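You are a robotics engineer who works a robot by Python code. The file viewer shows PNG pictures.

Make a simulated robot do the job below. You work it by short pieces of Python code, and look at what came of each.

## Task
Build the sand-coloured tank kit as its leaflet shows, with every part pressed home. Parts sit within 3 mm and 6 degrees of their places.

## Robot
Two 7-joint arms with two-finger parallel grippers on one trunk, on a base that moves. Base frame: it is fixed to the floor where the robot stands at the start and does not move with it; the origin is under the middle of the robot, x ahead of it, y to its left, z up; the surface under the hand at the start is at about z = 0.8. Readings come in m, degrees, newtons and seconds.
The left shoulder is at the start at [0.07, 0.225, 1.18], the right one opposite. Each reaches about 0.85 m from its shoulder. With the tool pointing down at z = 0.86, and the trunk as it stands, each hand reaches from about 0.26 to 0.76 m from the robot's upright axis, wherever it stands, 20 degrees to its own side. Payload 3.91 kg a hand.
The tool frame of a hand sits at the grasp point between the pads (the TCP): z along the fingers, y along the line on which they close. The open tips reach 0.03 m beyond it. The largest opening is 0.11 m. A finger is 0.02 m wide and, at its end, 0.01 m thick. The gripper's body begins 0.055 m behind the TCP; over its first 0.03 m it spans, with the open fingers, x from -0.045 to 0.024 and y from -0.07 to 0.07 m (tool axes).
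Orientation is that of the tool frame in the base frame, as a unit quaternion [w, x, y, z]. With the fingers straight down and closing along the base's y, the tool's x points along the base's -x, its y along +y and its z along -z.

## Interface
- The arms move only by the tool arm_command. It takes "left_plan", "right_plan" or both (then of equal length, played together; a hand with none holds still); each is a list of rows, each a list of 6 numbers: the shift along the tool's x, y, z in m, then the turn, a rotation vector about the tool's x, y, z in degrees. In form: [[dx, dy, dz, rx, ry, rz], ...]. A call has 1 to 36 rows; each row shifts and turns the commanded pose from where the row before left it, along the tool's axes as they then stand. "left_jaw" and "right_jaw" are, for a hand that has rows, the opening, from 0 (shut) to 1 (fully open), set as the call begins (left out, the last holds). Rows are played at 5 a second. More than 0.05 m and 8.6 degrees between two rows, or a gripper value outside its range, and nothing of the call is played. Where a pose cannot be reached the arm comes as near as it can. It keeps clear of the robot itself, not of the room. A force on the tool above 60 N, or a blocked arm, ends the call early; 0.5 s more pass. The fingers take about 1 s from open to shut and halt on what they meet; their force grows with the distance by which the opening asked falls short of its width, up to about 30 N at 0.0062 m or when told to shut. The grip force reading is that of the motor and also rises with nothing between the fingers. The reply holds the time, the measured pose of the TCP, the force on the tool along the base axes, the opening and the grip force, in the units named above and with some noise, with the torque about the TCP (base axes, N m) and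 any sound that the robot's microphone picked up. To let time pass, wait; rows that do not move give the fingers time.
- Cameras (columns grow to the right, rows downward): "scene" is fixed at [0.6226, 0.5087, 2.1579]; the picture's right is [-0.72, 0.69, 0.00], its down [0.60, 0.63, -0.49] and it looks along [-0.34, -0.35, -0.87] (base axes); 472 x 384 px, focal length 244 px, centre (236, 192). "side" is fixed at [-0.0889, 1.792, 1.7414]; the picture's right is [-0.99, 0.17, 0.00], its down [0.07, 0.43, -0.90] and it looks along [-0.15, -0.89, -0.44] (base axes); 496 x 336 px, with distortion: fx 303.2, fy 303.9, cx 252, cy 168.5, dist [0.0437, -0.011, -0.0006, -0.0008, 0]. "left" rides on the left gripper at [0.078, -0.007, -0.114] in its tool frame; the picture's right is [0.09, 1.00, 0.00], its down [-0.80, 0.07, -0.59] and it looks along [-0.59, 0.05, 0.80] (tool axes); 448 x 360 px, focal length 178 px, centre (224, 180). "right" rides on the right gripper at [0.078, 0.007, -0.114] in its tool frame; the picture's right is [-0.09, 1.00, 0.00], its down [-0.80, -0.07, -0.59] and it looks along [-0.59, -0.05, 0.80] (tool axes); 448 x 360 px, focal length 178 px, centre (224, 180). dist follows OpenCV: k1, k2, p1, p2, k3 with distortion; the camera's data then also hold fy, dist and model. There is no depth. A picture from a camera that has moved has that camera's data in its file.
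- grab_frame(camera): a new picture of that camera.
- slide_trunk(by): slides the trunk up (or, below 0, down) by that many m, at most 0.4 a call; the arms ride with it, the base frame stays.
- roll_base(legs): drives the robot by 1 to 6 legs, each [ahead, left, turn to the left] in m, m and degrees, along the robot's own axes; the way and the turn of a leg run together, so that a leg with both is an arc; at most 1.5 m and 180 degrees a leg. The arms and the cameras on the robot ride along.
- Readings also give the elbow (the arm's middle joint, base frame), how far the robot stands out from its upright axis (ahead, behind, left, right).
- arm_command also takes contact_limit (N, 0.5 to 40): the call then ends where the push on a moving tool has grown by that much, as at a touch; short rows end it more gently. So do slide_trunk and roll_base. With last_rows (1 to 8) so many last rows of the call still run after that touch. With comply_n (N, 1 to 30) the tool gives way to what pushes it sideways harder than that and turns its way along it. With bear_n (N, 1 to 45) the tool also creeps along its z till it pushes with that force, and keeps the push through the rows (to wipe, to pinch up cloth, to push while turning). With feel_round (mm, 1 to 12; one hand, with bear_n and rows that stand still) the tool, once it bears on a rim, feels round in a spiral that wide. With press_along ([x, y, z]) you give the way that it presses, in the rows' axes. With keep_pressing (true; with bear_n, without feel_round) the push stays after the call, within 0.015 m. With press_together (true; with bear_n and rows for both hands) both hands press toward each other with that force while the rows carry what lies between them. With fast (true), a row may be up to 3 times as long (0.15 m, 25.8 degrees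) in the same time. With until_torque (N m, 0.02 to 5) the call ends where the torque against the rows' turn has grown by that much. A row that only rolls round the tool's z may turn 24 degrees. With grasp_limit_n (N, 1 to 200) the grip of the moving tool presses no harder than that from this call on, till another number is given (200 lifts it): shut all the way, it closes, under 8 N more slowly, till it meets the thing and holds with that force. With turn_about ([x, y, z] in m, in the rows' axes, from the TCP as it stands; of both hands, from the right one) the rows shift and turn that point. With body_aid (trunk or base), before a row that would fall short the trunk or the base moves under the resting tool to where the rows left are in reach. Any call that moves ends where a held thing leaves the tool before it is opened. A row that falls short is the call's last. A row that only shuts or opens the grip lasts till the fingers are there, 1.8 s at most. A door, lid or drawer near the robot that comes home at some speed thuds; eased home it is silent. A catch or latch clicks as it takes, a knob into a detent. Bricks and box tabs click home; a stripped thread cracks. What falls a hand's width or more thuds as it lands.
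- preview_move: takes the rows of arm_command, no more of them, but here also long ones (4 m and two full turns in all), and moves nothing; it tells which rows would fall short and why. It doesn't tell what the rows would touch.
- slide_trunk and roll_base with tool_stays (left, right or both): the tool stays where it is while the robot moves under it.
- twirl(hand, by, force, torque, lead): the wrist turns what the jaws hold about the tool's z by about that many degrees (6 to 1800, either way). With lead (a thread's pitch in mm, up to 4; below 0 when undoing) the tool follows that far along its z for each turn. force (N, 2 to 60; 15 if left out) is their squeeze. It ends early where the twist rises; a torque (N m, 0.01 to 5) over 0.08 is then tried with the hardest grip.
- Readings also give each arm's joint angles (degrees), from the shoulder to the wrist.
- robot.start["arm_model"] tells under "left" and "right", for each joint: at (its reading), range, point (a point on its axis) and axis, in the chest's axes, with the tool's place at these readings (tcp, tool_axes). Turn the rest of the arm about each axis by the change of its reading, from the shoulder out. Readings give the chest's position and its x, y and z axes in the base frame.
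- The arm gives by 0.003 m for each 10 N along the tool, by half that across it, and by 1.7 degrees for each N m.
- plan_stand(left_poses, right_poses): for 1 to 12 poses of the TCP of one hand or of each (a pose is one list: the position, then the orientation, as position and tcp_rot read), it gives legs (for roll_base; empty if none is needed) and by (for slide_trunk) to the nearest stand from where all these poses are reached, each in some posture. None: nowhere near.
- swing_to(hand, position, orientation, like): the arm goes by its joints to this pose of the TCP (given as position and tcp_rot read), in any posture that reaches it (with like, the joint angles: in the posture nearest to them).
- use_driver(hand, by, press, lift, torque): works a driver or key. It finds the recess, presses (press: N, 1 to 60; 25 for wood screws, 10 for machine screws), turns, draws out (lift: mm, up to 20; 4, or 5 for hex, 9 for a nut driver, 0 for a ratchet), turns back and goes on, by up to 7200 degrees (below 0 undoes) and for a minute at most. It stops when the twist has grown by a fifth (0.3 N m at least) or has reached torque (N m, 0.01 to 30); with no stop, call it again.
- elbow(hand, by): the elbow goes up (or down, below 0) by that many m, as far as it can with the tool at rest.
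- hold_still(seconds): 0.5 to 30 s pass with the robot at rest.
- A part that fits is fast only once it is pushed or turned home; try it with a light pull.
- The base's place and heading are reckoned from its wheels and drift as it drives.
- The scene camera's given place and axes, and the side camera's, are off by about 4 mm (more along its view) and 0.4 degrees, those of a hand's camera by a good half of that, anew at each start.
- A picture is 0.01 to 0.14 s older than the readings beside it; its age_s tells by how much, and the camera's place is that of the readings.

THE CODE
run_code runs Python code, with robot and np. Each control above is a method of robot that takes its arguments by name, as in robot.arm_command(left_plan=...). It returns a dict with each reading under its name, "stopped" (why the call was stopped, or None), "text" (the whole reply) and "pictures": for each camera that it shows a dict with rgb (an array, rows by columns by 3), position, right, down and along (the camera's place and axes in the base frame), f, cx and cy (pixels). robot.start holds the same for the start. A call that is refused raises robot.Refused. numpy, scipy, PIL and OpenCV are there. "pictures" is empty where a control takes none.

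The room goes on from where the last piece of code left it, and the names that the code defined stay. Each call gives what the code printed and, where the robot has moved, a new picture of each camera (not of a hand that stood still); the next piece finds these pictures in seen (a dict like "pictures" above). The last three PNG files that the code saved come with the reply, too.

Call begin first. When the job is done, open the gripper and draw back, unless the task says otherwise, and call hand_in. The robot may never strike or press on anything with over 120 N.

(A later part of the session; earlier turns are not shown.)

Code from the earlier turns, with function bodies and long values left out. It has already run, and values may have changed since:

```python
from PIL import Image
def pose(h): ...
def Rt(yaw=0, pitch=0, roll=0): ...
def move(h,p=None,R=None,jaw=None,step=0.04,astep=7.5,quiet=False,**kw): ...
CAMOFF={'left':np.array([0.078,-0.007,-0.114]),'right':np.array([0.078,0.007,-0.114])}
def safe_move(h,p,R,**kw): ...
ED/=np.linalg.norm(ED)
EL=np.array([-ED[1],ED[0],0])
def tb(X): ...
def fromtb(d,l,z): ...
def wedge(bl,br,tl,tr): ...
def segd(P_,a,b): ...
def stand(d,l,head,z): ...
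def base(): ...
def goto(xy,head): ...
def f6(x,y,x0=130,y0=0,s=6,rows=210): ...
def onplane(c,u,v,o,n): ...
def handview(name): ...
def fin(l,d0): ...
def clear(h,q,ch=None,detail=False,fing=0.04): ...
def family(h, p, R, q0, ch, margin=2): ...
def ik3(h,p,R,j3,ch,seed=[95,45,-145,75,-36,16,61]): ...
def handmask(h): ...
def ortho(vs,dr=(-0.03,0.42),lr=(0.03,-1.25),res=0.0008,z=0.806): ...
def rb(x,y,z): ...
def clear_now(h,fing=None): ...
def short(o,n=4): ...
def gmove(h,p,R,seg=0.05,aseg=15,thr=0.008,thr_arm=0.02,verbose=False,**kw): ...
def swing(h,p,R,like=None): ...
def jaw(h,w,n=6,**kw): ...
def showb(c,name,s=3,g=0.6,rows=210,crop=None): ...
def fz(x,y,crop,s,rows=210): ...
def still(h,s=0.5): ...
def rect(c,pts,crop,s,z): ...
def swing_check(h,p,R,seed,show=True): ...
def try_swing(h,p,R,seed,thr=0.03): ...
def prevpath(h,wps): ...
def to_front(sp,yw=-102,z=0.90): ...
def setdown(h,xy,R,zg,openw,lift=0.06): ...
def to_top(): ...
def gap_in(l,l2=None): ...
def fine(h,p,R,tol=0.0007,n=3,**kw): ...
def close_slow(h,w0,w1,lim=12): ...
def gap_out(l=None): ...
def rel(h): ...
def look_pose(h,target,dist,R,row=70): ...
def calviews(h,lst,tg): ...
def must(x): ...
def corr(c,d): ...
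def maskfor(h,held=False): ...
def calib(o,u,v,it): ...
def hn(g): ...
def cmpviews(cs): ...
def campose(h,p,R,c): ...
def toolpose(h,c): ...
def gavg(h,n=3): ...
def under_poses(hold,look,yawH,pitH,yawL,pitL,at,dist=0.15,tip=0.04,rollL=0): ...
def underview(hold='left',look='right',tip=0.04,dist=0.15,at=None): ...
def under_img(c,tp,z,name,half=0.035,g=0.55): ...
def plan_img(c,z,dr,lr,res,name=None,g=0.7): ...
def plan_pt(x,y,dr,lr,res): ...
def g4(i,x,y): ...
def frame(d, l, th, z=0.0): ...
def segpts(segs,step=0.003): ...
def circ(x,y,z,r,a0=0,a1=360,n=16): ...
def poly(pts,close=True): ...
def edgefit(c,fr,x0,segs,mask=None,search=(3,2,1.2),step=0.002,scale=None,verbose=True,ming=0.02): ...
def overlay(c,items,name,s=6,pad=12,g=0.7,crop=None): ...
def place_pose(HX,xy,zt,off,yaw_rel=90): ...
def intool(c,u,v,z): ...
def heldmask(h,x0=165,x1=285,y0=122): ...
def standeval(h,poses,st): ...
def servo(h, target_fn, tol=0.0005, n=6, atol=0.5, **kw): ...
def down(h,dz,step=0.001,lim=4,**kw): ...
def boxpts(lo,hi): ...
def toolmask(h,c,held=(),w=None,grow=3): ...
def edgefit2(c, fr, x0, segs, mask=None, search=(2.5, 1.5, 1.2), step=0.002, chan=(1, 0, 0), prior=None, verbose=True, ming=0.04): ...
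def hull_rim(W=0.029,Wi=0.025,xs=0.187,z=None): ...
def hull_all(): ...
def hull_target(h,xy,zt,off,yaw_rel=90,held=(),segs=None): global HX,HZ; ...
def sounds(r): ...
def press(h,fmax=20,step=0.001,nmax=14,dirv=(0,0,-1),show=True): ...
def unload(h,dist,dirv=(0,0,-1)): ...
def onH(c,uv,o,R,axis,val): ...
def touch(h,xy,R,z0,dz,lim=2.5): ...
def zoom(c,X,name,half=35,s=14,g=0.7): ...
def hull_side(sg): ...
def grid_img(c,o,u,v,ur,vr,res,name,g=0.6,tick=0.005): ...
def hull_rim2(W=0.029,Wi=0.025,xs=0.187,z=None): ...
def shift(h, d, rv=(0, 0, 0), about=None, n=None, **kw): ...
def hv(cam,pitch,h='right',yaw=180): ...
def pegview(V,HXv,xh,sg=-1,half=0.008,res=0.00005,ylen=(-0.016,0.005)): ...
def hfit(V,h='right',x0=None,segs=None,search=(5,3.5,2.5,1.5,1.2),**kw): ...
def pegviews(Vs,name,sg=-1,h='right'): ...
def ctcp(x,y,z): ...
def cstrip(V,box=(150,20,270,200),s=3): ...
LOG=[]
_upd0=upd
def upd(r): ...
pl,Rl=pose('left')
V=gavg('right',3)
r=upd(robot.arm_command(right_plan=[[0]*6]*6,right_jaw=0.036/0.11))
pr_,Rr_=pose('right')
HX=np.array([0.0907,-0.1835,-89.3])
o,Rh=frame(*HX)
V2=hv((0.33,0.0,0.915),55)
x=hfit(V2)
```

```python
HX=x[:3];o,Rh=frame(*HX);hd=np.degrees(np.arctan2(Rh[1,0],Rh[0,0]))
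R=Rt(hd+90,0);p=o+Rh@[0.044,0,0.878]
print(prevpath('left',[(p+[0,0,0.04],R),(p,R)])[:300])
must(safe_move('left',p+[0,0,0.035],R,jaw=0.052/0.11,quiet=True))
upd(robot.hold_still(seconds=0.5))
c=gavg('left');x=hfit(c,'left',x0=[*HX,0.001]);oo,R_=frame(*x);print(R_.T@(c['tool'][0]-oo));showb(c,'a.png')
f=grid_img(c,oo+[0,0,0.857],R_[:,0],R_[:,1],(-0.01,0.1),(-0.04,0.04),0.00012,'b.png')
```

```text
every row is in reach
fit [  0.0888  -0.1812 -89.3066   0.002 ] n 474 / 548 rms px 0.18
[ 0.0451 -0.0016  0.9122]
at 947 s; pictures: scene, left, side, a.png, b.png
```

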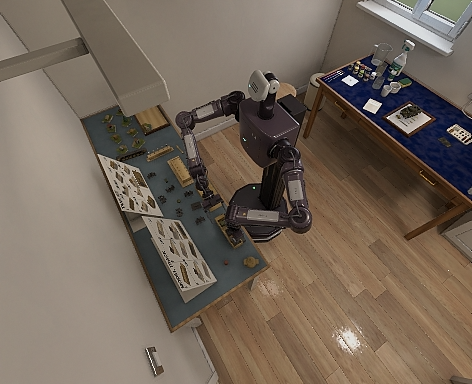

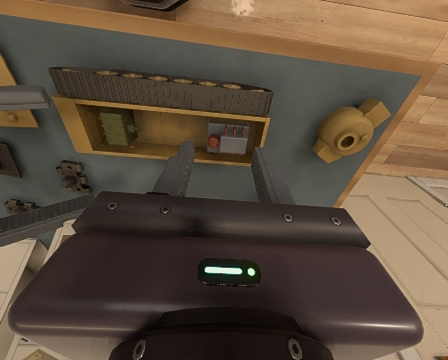

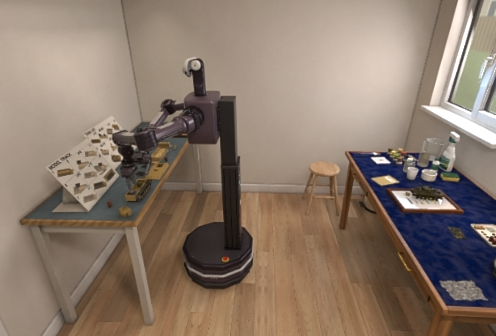

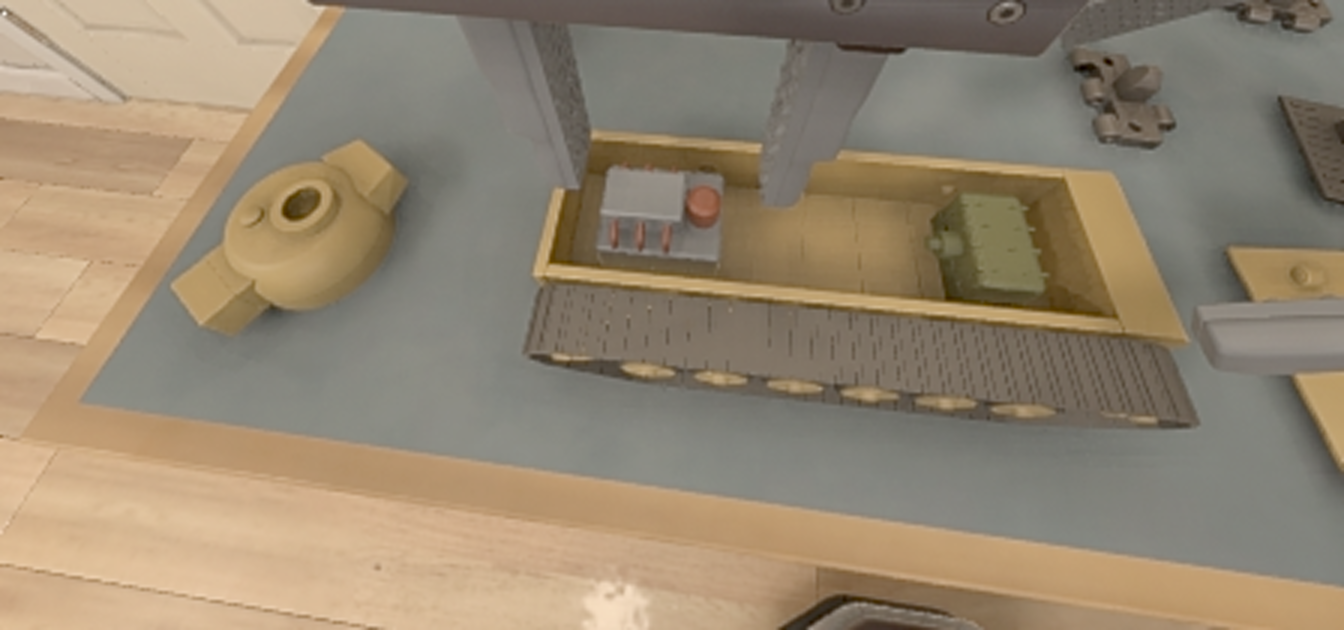

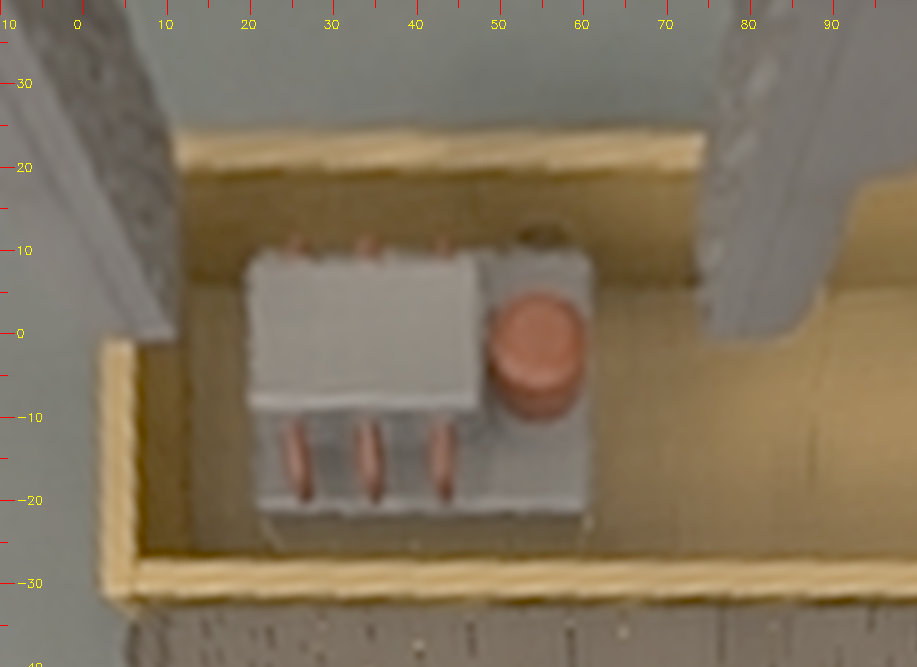

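```python
dp=oo+R_@[0.0405,0,0]-c['tool'][0];dp[2]=0
p=pose('left')[0]+dp;p[2]=0.8785
move('left',p+[0,0,0.012],R,jaw=0.047/0.11,quiet=True,step=0.01);move('left',p,R,step=0.002,contact_limit=3,quiet=True)
jaw('left',0,8,grasp_limit_n=15)
A=gavg('right',4);Al=gavg('left',3)
shift('left',[0,0,0.004],step=0.001);still('left',1.5)
B=gavg('right',4);Bl=gavg('left',3)
Image.fromarray(np.hstack([cstrip(A,(175,25,315,165),5),cstrip(B,(175,25,315,165),5)])).save('a.png')
Image.fromarray(np.vstack([cstrip(Al,(20,30,330,170),3),cstrip(Bl,(20,30,330,170),3)])).save('b.png')
```

```text
left t 952.4 p [0.3289, 0.1803, 0.8775] F [-0.9, -0.5, 0.8] M [-0.08, 0.0, 0.04] w 0.0402 gf 13.7 j [83.7, 64.6, -103.2, 107.6, -72.2, -8.0, 133.4] | stopped: None
   >> left joints allow a turn about the tool's z of: [310.0, -40.0]
  still left [ 0.0886 -0.2213  0.8812] F [-0.1, 0.7, -0.4] M [0.02, -0.01, -0.02] w 0.0402
at 955 s; pictures: scene, left, side, a.png, b.png
```

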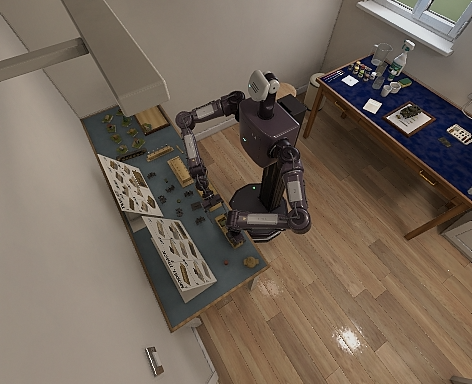

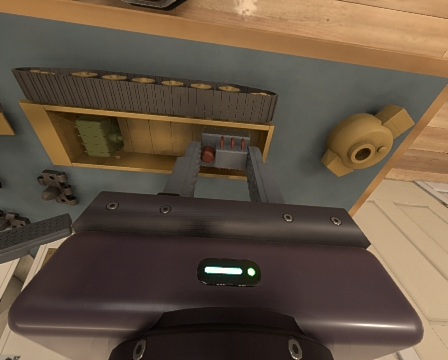

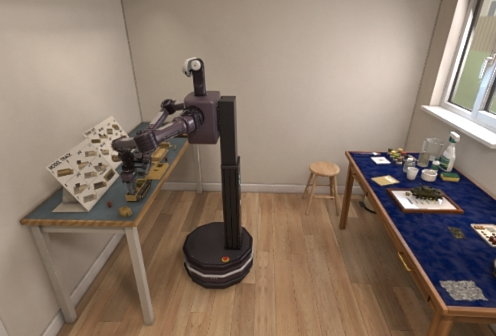

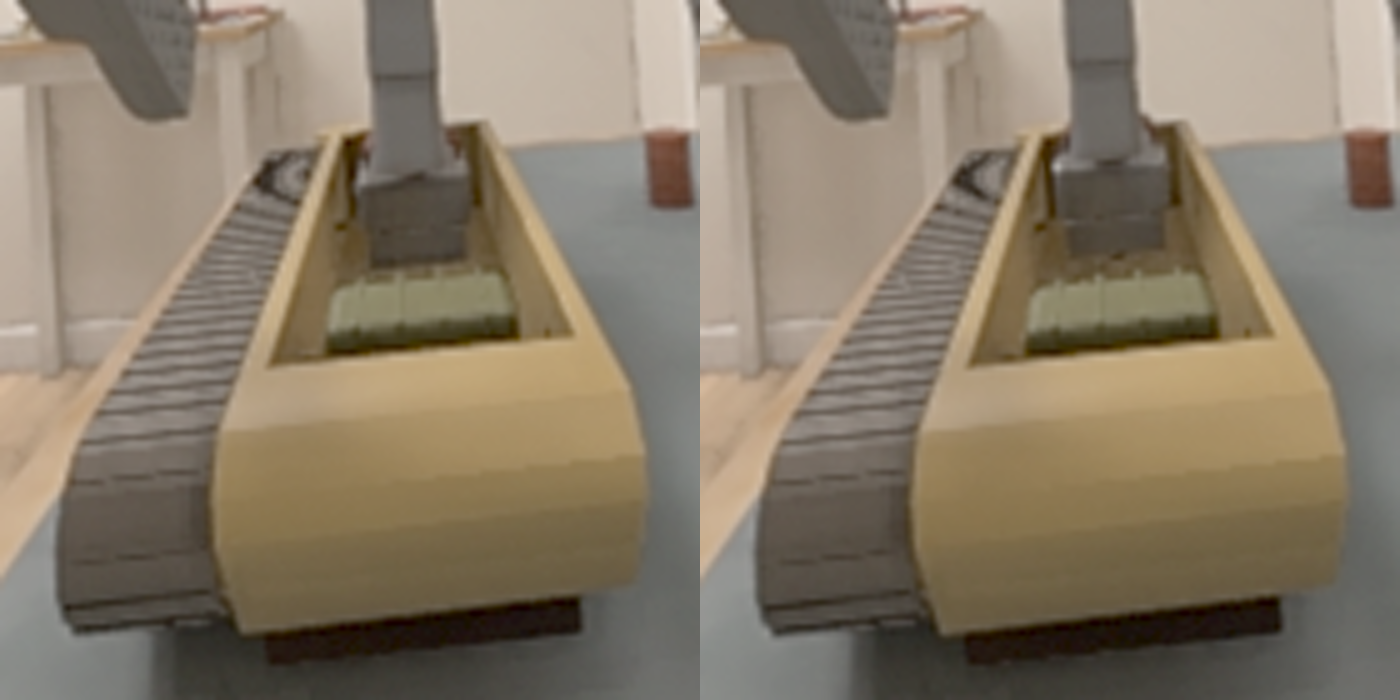

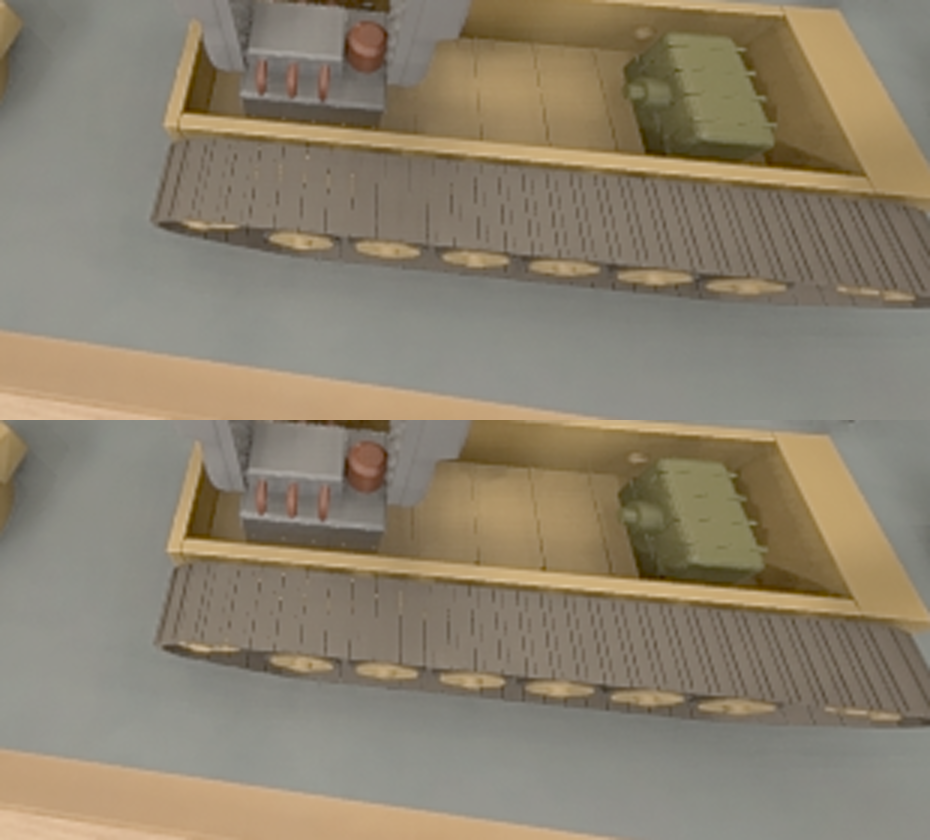

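```python
r=down('left',0.006,0.0005,2.5)
tot=press('left',25,0.001,12)
A=gavg('right',4);Al=gavg('left',3)
unload('left',tot)
Image.fromarray(np.hstack([cstrip(A,(175,25,315,165),5),cstrip(B,(175,25,315,165),5)])).save('a.png')
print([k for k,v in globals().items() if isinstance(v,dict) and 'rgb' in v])
```

```text
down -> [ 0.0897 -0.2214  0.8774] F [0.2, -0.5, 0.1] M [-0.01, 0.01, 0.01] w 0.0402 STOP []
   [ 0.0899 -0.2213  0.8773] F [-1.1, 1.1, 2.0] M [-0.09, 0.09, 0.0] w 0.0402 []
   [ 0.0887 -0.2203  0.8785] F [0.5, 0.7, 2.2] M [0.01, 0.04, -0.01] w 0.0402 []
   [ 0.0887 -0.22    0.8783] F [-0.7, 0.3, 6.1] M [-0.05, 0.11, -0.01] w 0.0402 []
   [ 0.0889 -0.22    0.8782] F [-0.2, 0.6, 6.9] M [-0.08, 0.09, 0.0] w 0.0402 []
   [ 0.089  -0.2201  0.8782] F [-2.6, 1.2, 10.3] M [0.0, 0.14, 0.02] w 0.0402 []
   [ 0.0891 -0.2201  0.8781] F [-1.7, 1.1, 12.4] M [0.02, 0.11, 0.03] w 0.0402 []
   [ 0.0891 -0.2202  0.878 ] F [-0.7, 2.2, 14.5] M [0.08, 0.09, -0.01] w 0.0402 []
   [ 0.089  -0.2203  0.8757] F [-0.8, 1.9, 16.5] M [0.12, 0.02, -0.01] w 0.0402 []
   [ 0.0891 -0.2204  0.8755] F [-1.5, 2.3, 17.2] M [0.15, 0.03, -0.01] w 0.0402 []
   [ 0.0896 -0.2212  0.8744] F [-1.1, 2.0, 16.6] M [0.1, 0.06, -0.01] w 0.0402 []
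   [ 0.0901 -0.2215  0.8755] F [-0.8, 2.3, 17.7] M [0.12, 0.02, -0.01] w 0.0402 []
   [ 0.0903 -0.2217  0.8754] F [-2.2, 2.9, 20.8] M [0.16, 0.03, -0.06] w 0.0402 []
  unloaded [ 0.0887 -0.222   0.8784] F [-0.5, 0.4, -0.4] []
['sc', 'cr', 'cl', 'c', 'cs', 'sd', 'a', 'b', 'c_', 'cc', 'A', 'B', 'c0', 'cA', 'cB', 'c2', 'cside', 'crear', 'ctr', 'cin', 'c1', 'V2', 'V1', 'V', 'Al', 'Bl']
at 970 s; pictures: scene, left, side, a.png
```

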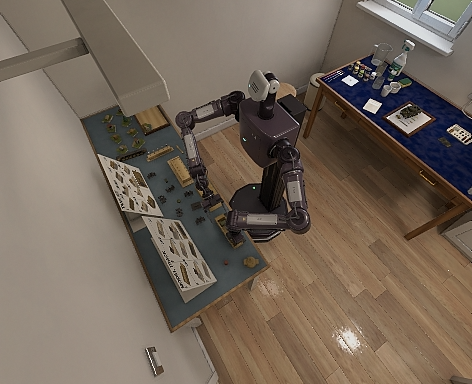

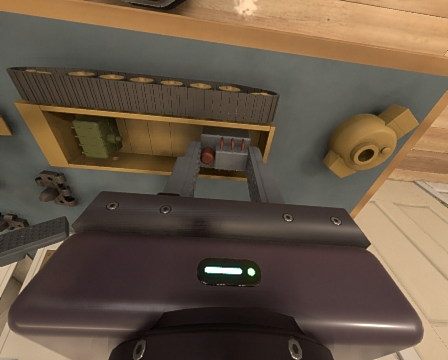

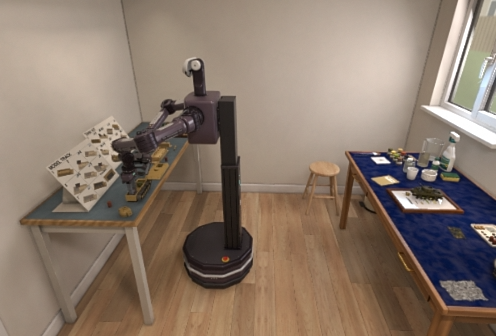

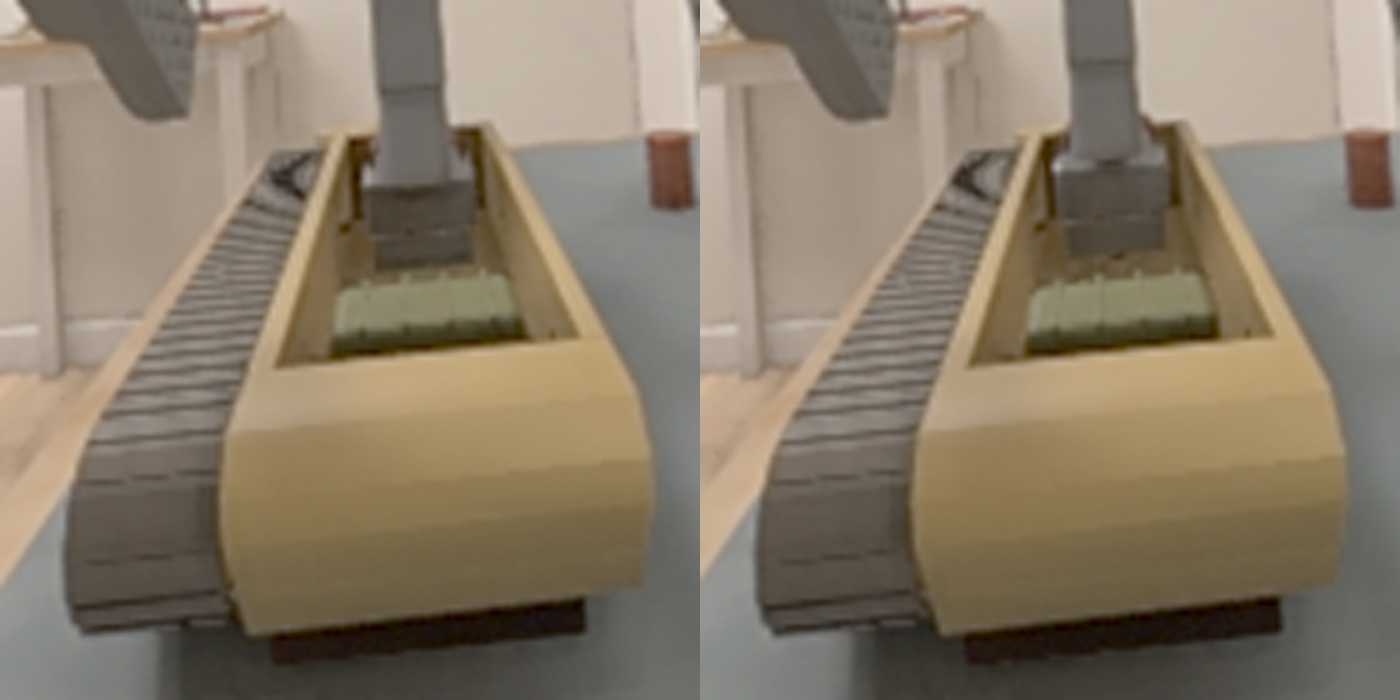

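```python
jaw('left',0.047,5)
move('left',pose('left')[0]+[0,0,0.08],pose('left')[1],step=0.01,quiet=True)
must(safe_move('right',fromtb(0.10,-0.50,1.0),Rt(60,30),quiet=True))
must(safe_move('right',fromtb(0.20,-0.72,1.08),Rt(-5,30),quiet=True))
nrm=-ED*np.cos(np.radians(30))+np.array([0,0,0.5]);up=ED*0.5+np.array([0,0,np.cos(np.radians(30))])
SO=fromtb(0.367,-0.58,0.80)
R=Rt(-12,50);cam=SO+up*0.225-EL*0.16+nrm*0.165
p=cam-R@CAMOFF['right'];print(tb(p),(p+R[:,2]*0.03-SO)@nrm)
gmove('right',p,R)
upd(robot.hold_still(seconds=0.5));c=gavg('right',8);showb(c,'a.png',3,0.9)
f=grid_img(c,SO,-EL,up,(0.0,0.33),(0.17,0.32),0.0002,'b.png',g=1.1)
```

```text
left t 972.4 p [0.327, 0.1806, 0.8787] F [0.4, 0.2, -0.5] M [-0.01, 0.0, 0.04] w 0.0473 gf 0.2 j [83.1, 64.5, -102.4, 107.4, -72.6, -8.1, 133.4] | stopped: None
   >> left joints allow a turn about the tool's z of: [310.0, -40.0]
[ 0.4741 -0.747   1.0638] 0.00964241688818629
[ 0.4751 -0.7469  1.0652] [97.2, 27.3, -107.1, 55.6, -38.1, -11.7, 118.4] {'h0': 0.002, 'h1': 0.083, 'h2': 0.087, 'h0W': 0.088} elbow [ 0.0093 -0.8683  1.2739] F [-0.1, 0.0, -0.4]
HALT [ 0.4751 -0.7469  1.0652] {'h0': 0.002, 'h1': 0.083, 'h2': 0.087, 'h0W': 0.088}
at 985 s; pictures: scene, right, left, side, a.png, b.png
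```

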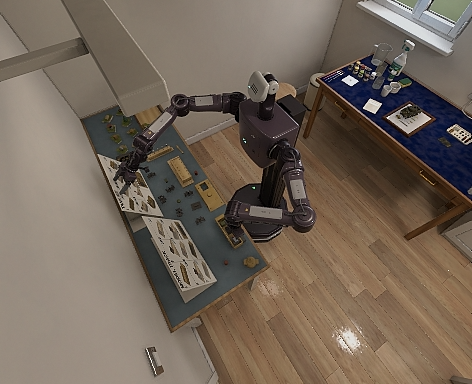

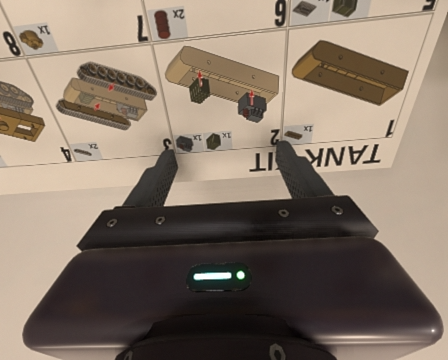

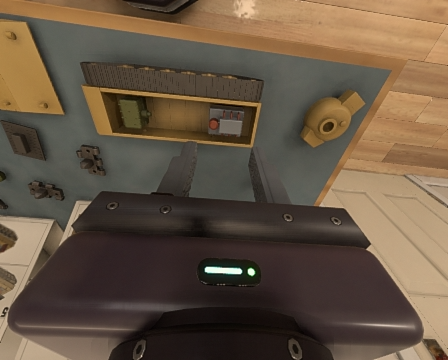

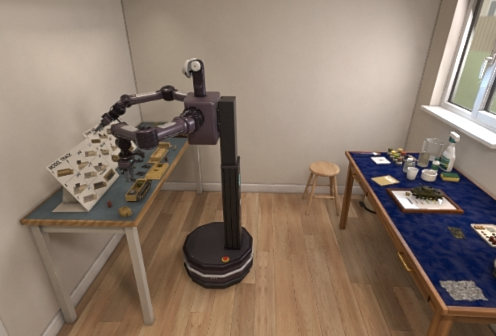

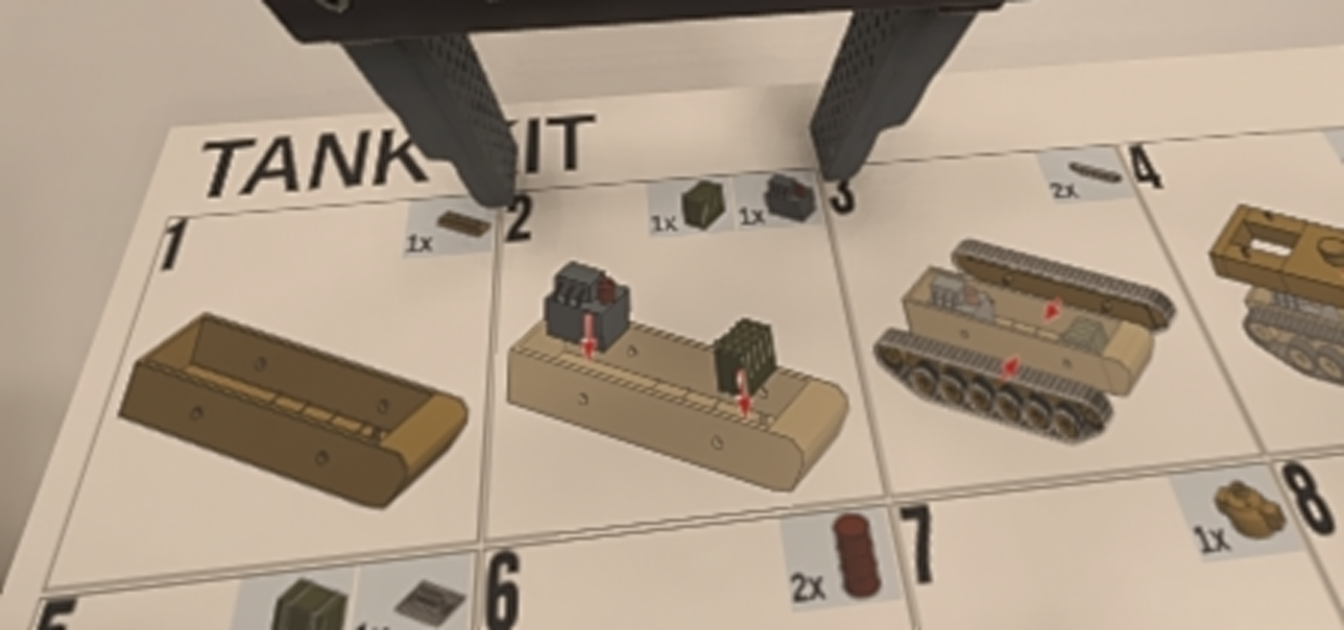

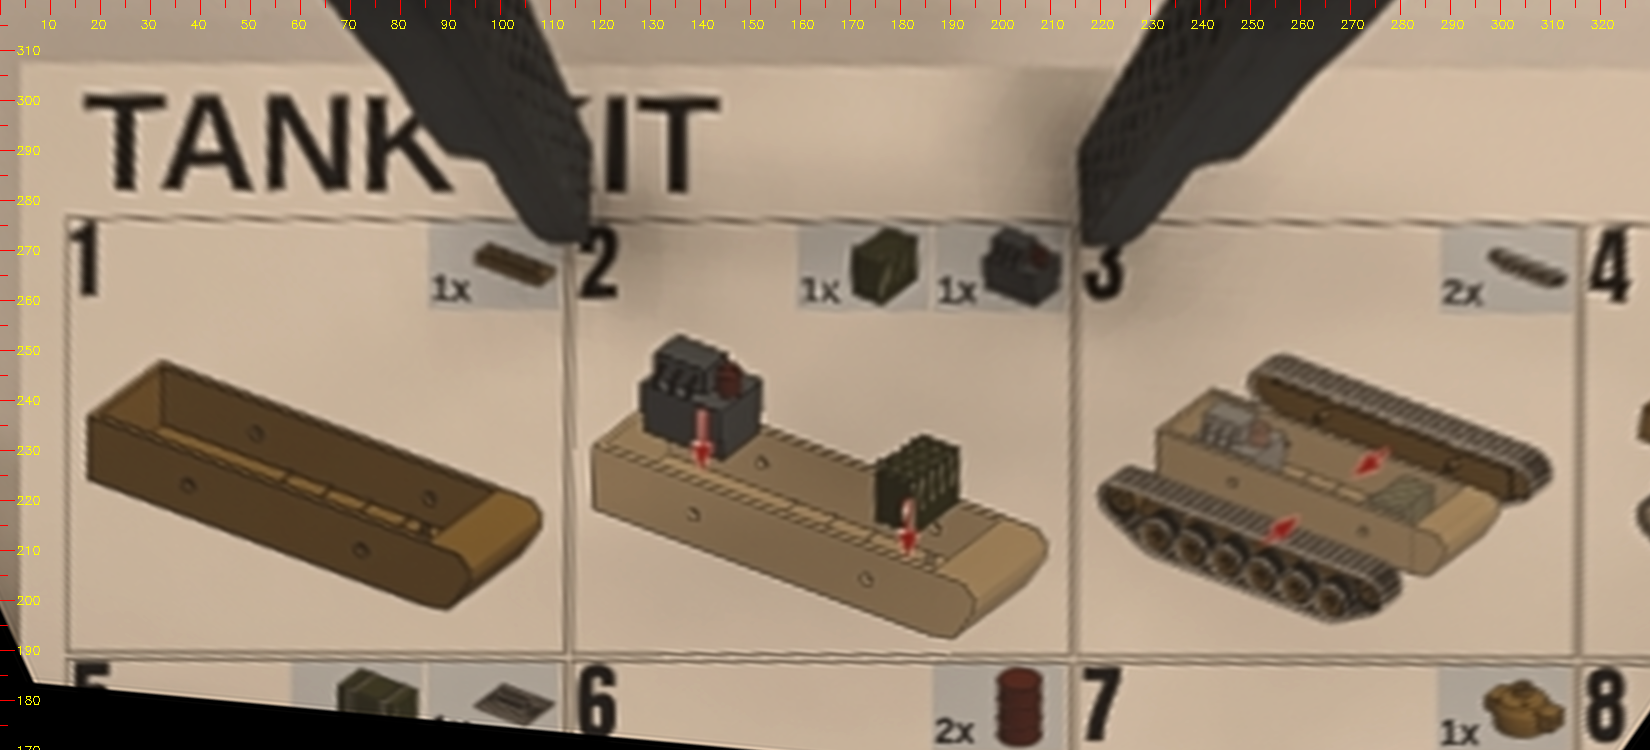

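```python
pr_,Rr_=pose('right');move('right',pr_+nrm*0.08,Rr_,quiet=True,step=0.02)
must(safe_move('right',fromtb(0.20,-0.72,1.08),Rt(-5,30),quiet=True))
must(safe_move('right',fromtb(0.10,-0.50,1.0),Rt(60,30),quiet=True))
V2=hv((0.29,0.0,0.975),40)
c=gavg('left');x=hfit(c,'left',x0=[*HX,0.001]);HX=x[:3];oo,R_=frame(*x)
R=Rt(np.degrees(np.arctan2(R_[1,0],R_[0,0]))+90,0)
dp=oo+R_@[0.0405,0,0]-c['tool'][0];dp[2]=0
p=pose('left')[0]+dp;p[2]=0.8785
move('left',p+[0,0,0.012],R,jaw=0.047/0.11,quiet=True,step=0.01);fine('left',p+[0,0,0.012],R);move('left',p,R,step=0.002,contact_limit=3,quiet=True)
jaw('left',0,8,grasp_limit_n=200)
A=gavg('right',4);Al=gavg('left',3);xA=hfit(Al,'left',x0=[*HX,0.001]);oo,R_=frame(*xA);seatA=(R_.T@(Al['tool'][0]-oo),R_.T@Al['tool'][1]);print(seatA[0])
showb(A,'a.png')
```

```text
fit [  0.0883  -0.1805 -88.7958   0.0022] n 483 / 548 rms px 0.19
  at [ 0.089  -0.2203  0.8919] err [ 1.2 -0.6  1.4] [-0.  -0.2 -0.3]
left t 1001.3 p [0.3256, 0.183, 0.8773] F [-0.3, 0.3, -0.5] M [-0.01, 0.03, -0.01] w 0.0394 gf 29.4 j [87.1, 63.9, -108.7, 107.7, -69.8, -7.6, 134.5] | stopped: None
   >> left joints allow a turn about the tool's z of: [310.0, -40.0]
fit [  0.0871  -0.1781 -88.6792   0.0011] n 463 / 548 rms px 0.31
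[ 0.0408 -0.0008  0.8773]
at 1001 s; pictures: scene, right, left, side, a.png
```

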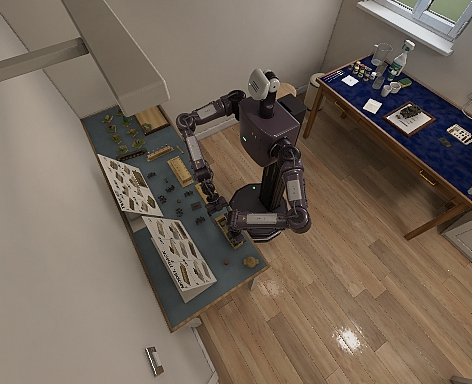

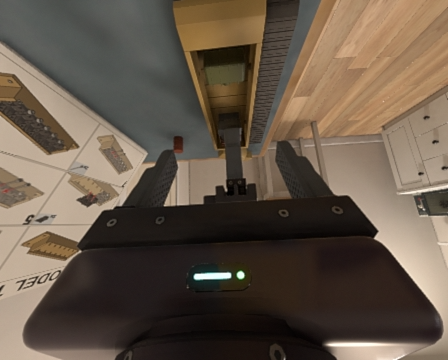

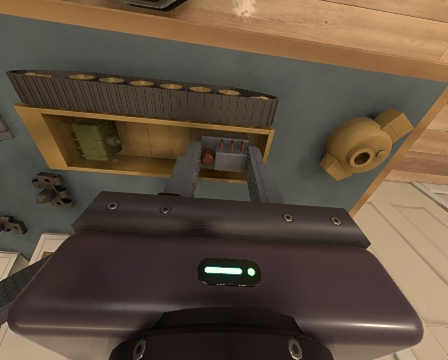

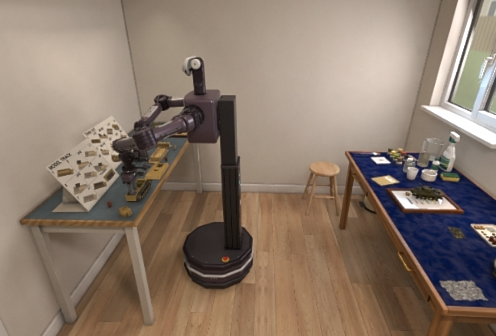

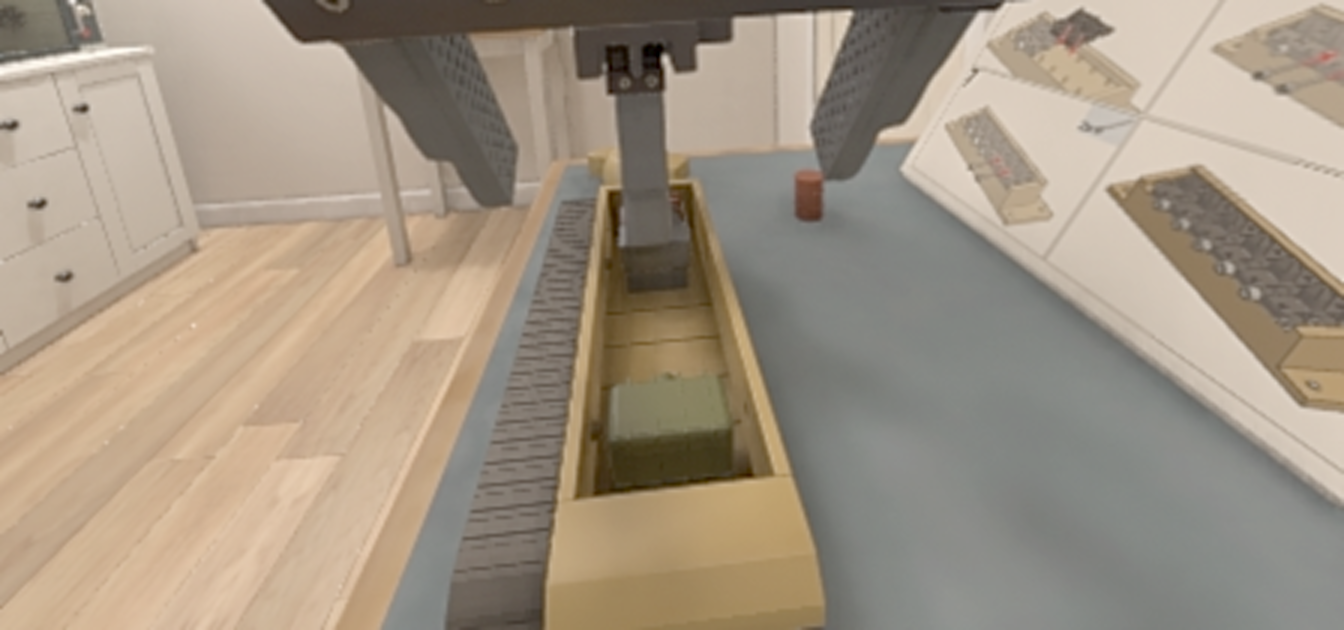

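```python
r=shift('left',[0,0,0.022],step=0.002,contact_limit=4);still('left',1)
B=gavg('right',6);Bl=gavg('left',3)
Image.fromarray(np.hstack([cstrip(A,(195,90,275,170),9),cstrip(B,(195,90,275,170),9)])).save('a.png')
Image.fromarray(np.vstack([cstrip(Al,(20,60,330,200),3),cstrip(Bl,(20,60,330,200),3)])).save('b.png')
```

```text
still left [ 0.0871 -0.2207  0.8999] F [-0.1, -0.4, -0.2] M [0.01, 0.0, 0.01] w 0.0394
at 1005 s; pictures: scene, left, side, a.png, b.png
```

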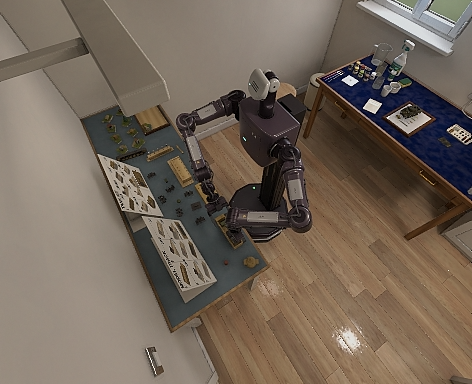

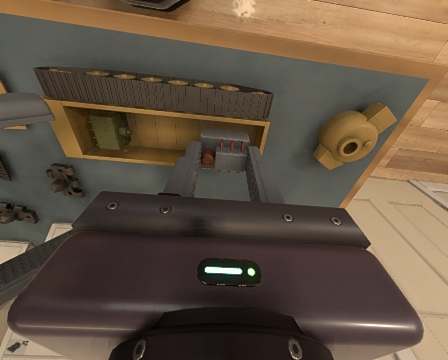

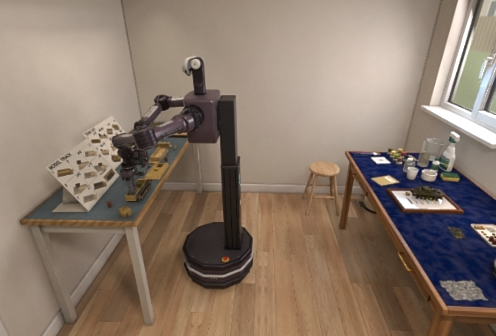

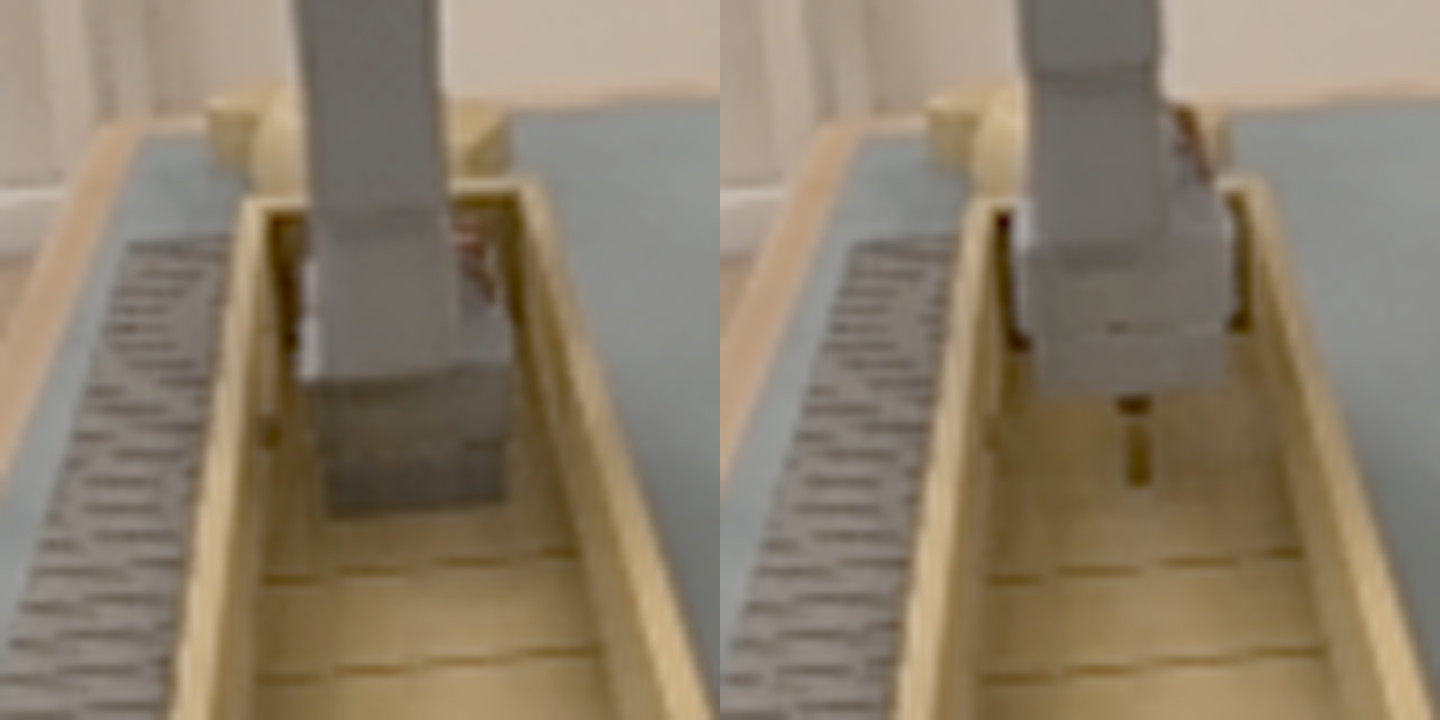

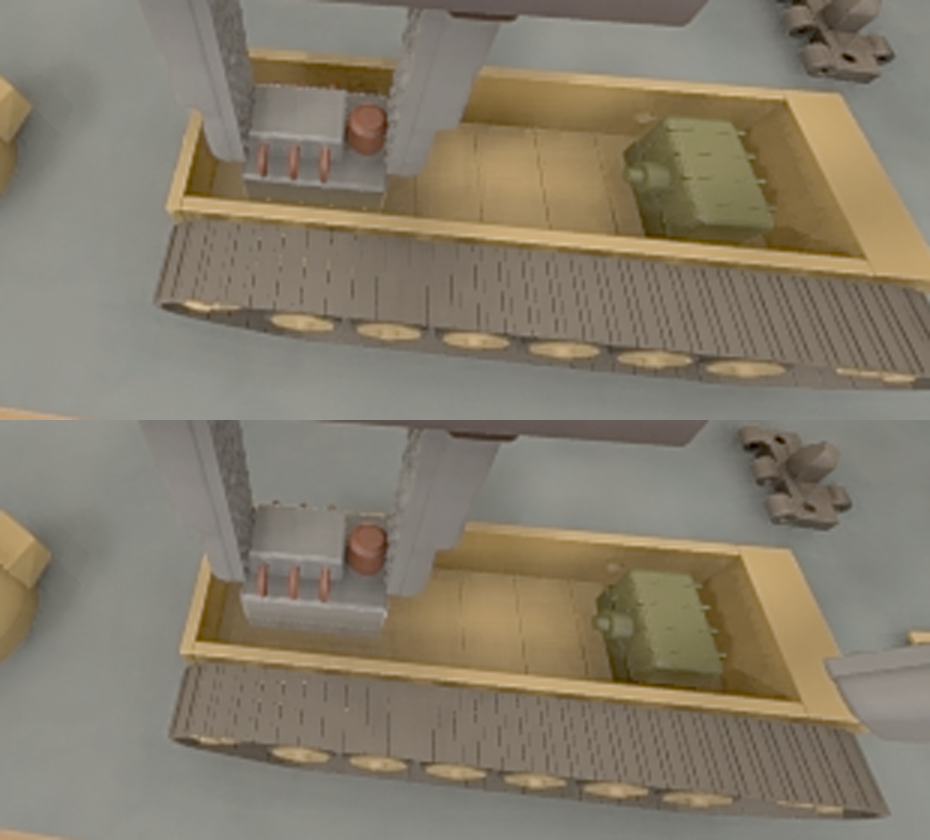

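```python
held=[((-0.02,-0.024,0.02),(0.02,0.024,0.062))]
def seat_target(h,seat,dz,held=(),segs=None,z0=0.001):
    def fn(c):
        global HX
        x=edgefit2(c,frame,[*HX,z0],segs or hull_all(),toolmask(h,c,held,grow=1),search=(3,2,1.5,1.2))
        if np.abs(x[:2]-HX[:2]).max()>0.004: raise RuntimeError('fit jumped')
        HX=x[:3];oo,R_=frame(*x)
        return oo+R_@seat[0]+[0,0,dz],R_@seat[1]
    return fn
HX=xA[:3]
c,ok=servo('left',seat_target('left',seatA,0.013,held),tol=0.0006,n=7,contact_limit=3)
r=down('left',0.016,0.0005,3)
c=gavg('left');x=hfit(c,'left',x0=[*HX,0.001]);oo,R_=frame(*x);print(R_.T@(c['tool'][0]-oo),seatA[0])
```

```text
fit [  0.0875  -0.1793 -89.094    0.0013] n 382 / 548 rms px 0.18
   servo err mm [-0.3  0.8  9.1] deg [ 0.02 -0.02  0.36]
fit [  0.0886  -0.1796 -88.9953   0.0018] n 399 / 548 rms px 0.19
   servo err mm [ 0.3 -0.4 -1.1] deg [-0.09  0.01 -0.14]
down -> [ 0.0868 -0.2203  0.8882] F [-0.9, 0.1, -0.7] M [-0.02, 0.01, 0.0] w 0.0394 STOP []
fit [  0.0888  -0.1799 -89.0964   0.0013] n 467 / 548 rms px 0.21
[ 0.0395 -0.0007  0.8872] [ 0.0408 -0.0008  0.8773]
at 1009 s; pictures: scene, left, side
```

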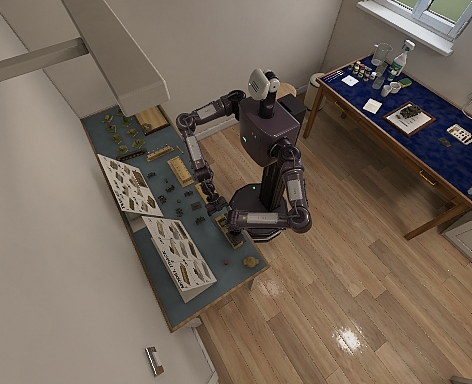

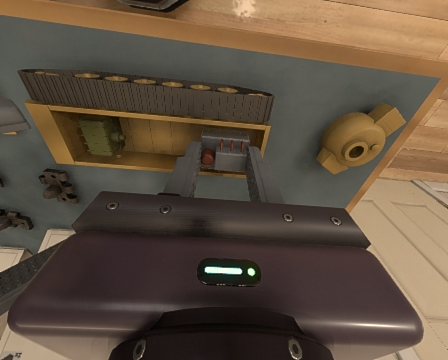

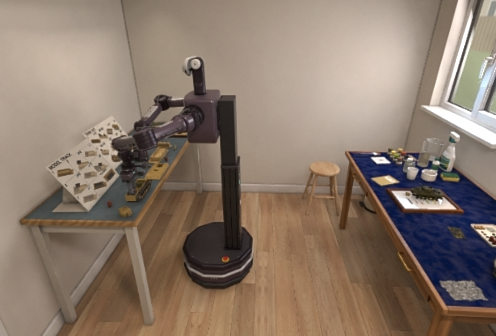

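```python
def try_seat(h,seat,held=(),dz=0.012,tries=4,segs=None,z0=0.001,lim=3,tol=0.0006):
    for k in range(tries):
        c,ok=servo(h,seat_target(h,seat,dz,held,segs,z0),tol=tol,n=6,contact_limit=3)
        r=down(h,dz+0.004,0.0007,lim)
        c=gavg(h);x=edgefit2(c,frame,[*HX,z0],segs or hull_all(),toolmask(h,c,held,grow=1),search=(3,2,1.5,1.2));oo,R_=frame(*x)
        e=R_.T@(c['tool'][0]-oo)-seat[0];print('  -> off seat mm',(e*1000).round(1))
        if e[2]<0.003: return True
        shift(h,[0,0,max(0.002,dz-e[2])])
    return False
shift('left',[0,0,0.002]+R_[:,0]*0.001)
print(try_seat('left',seatA,held))
```

```text
fit [  0.0884  -0.1799 -88.962    0.0017] n 381 / 548 rms px 0.19
   servo err mm [-0.9  0.4 -0. ] deg [-0.14  0.04 -0.17]
fit [  0.0881  -0.18   -89.006    0.0023] n 397 / 548 rms px 0.2
   servo err mm [ 0.2 -0.4  0.1] deg [-0.08 -0.06 -0.14]
down -> [ 0.0881 -0.22    0.8777] F [-0.3, -0.2, 0.2] M [0.0, -0.02, -0.01] w 0.0394 STOP []
fit [  0.0893  -0.1806 -88.9741   0.001 ] n 400 / 548 rms px 0.32
  -> off seat mm [-0.3 -0.   0.1]
True
at 1016 s; pictures: scene, left, side
```

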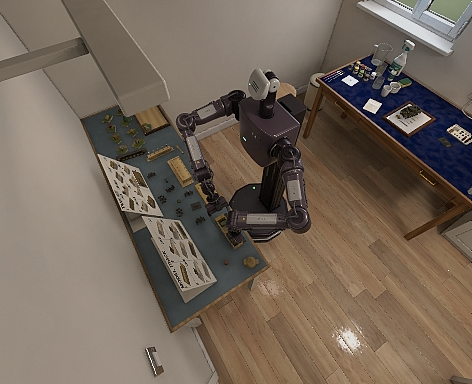

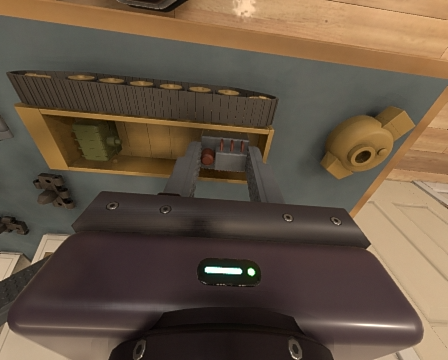

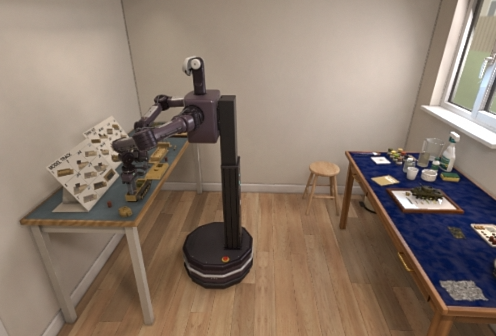

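```python
tot=press('left',30,0.002,9)
unload('left',tot)
jaw('left',0.047,5)
move('left',pose('left')[0]+[0,0,0.10],pose('left')[1],step=0.01,quiet=True)
V=hv((0.20,0.0,0.975),22);x=hfit(V);HX=x[:3];oo,R_=frame(*x)
eng=poly([(0.0605,-0.0155,0.8188),(0.0605,0.0155,0.8188)],False)
overlay(V,[((oo,R_),hull_all()+poly([(0.004,-0.025,0.8188),(0.187,-0.025,0.8188)],False)+poly([(0.004,0.025,0.8188),(0.187,0.025,0.8188)],False),(255,0,0))],'a.png',None)
showb(V,'b.png')
```

```text
[ 0.0882 -0.2204  0.8775] F [-1.3, 0.6, 4.7] M [0.07, 0.04, -0.01] w 0.0394 []
   [ 0.0882 -0.2204  0.8774] F [-1.6, -0.1, 9.6] M [0.09, 0.02, -0.01] w 0.0394 []
   [ 0.0882 -0.2205  0.8774] F [-0.9, 1.9, 15.2] M [0.06, 0.04, -0.01] w 0.0394 []
   [ 0.0883 -0.2205  0.8774] F [-2.0, 0.8, 19.6] M [0.12, 0.1, 0.02] w 0.0394 []
   [ 0.0885 -0.2204  0.8774] F [-3.1, 0.7, 21.7] M [0.09, 0.08, -0.01] w 0.0394 []
   [ 0.088 -0.219  0.877] F [-2.9, 2.9, 26.6] M [0.1, 0.16, 0.0] w 0.0394 []
   [ 0.0882 -0.2191  0.8768] F [-3.9, 3.0, 31.1] M [0.25, 0.02, -0.03] w 0.0394 []
  unloaded [ 0.0882 -0.2194  0.878 ] F [-0.1, -0.9, -1.0] []
left t 1024.8 p [0.3259, 0.1818, 0.8784] F [0.1, 0.0, 0.0] M [0.01, -0.02, 0.0] w 0.0468 gf 0.1 j [85.8, 63.8, -107.0, 107.2, -70.5, -7.7, 133.7] | stopped: None
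   >> left joints allow a turn about the tool's z of: [310.0, -40.0]
fit [  0.0896  -0.1626 -88.8594  -0.0011] n 387 / 548 rms px 0.17
at 1029 s; pictures: scene, right, left, side, a.png, b.png
```

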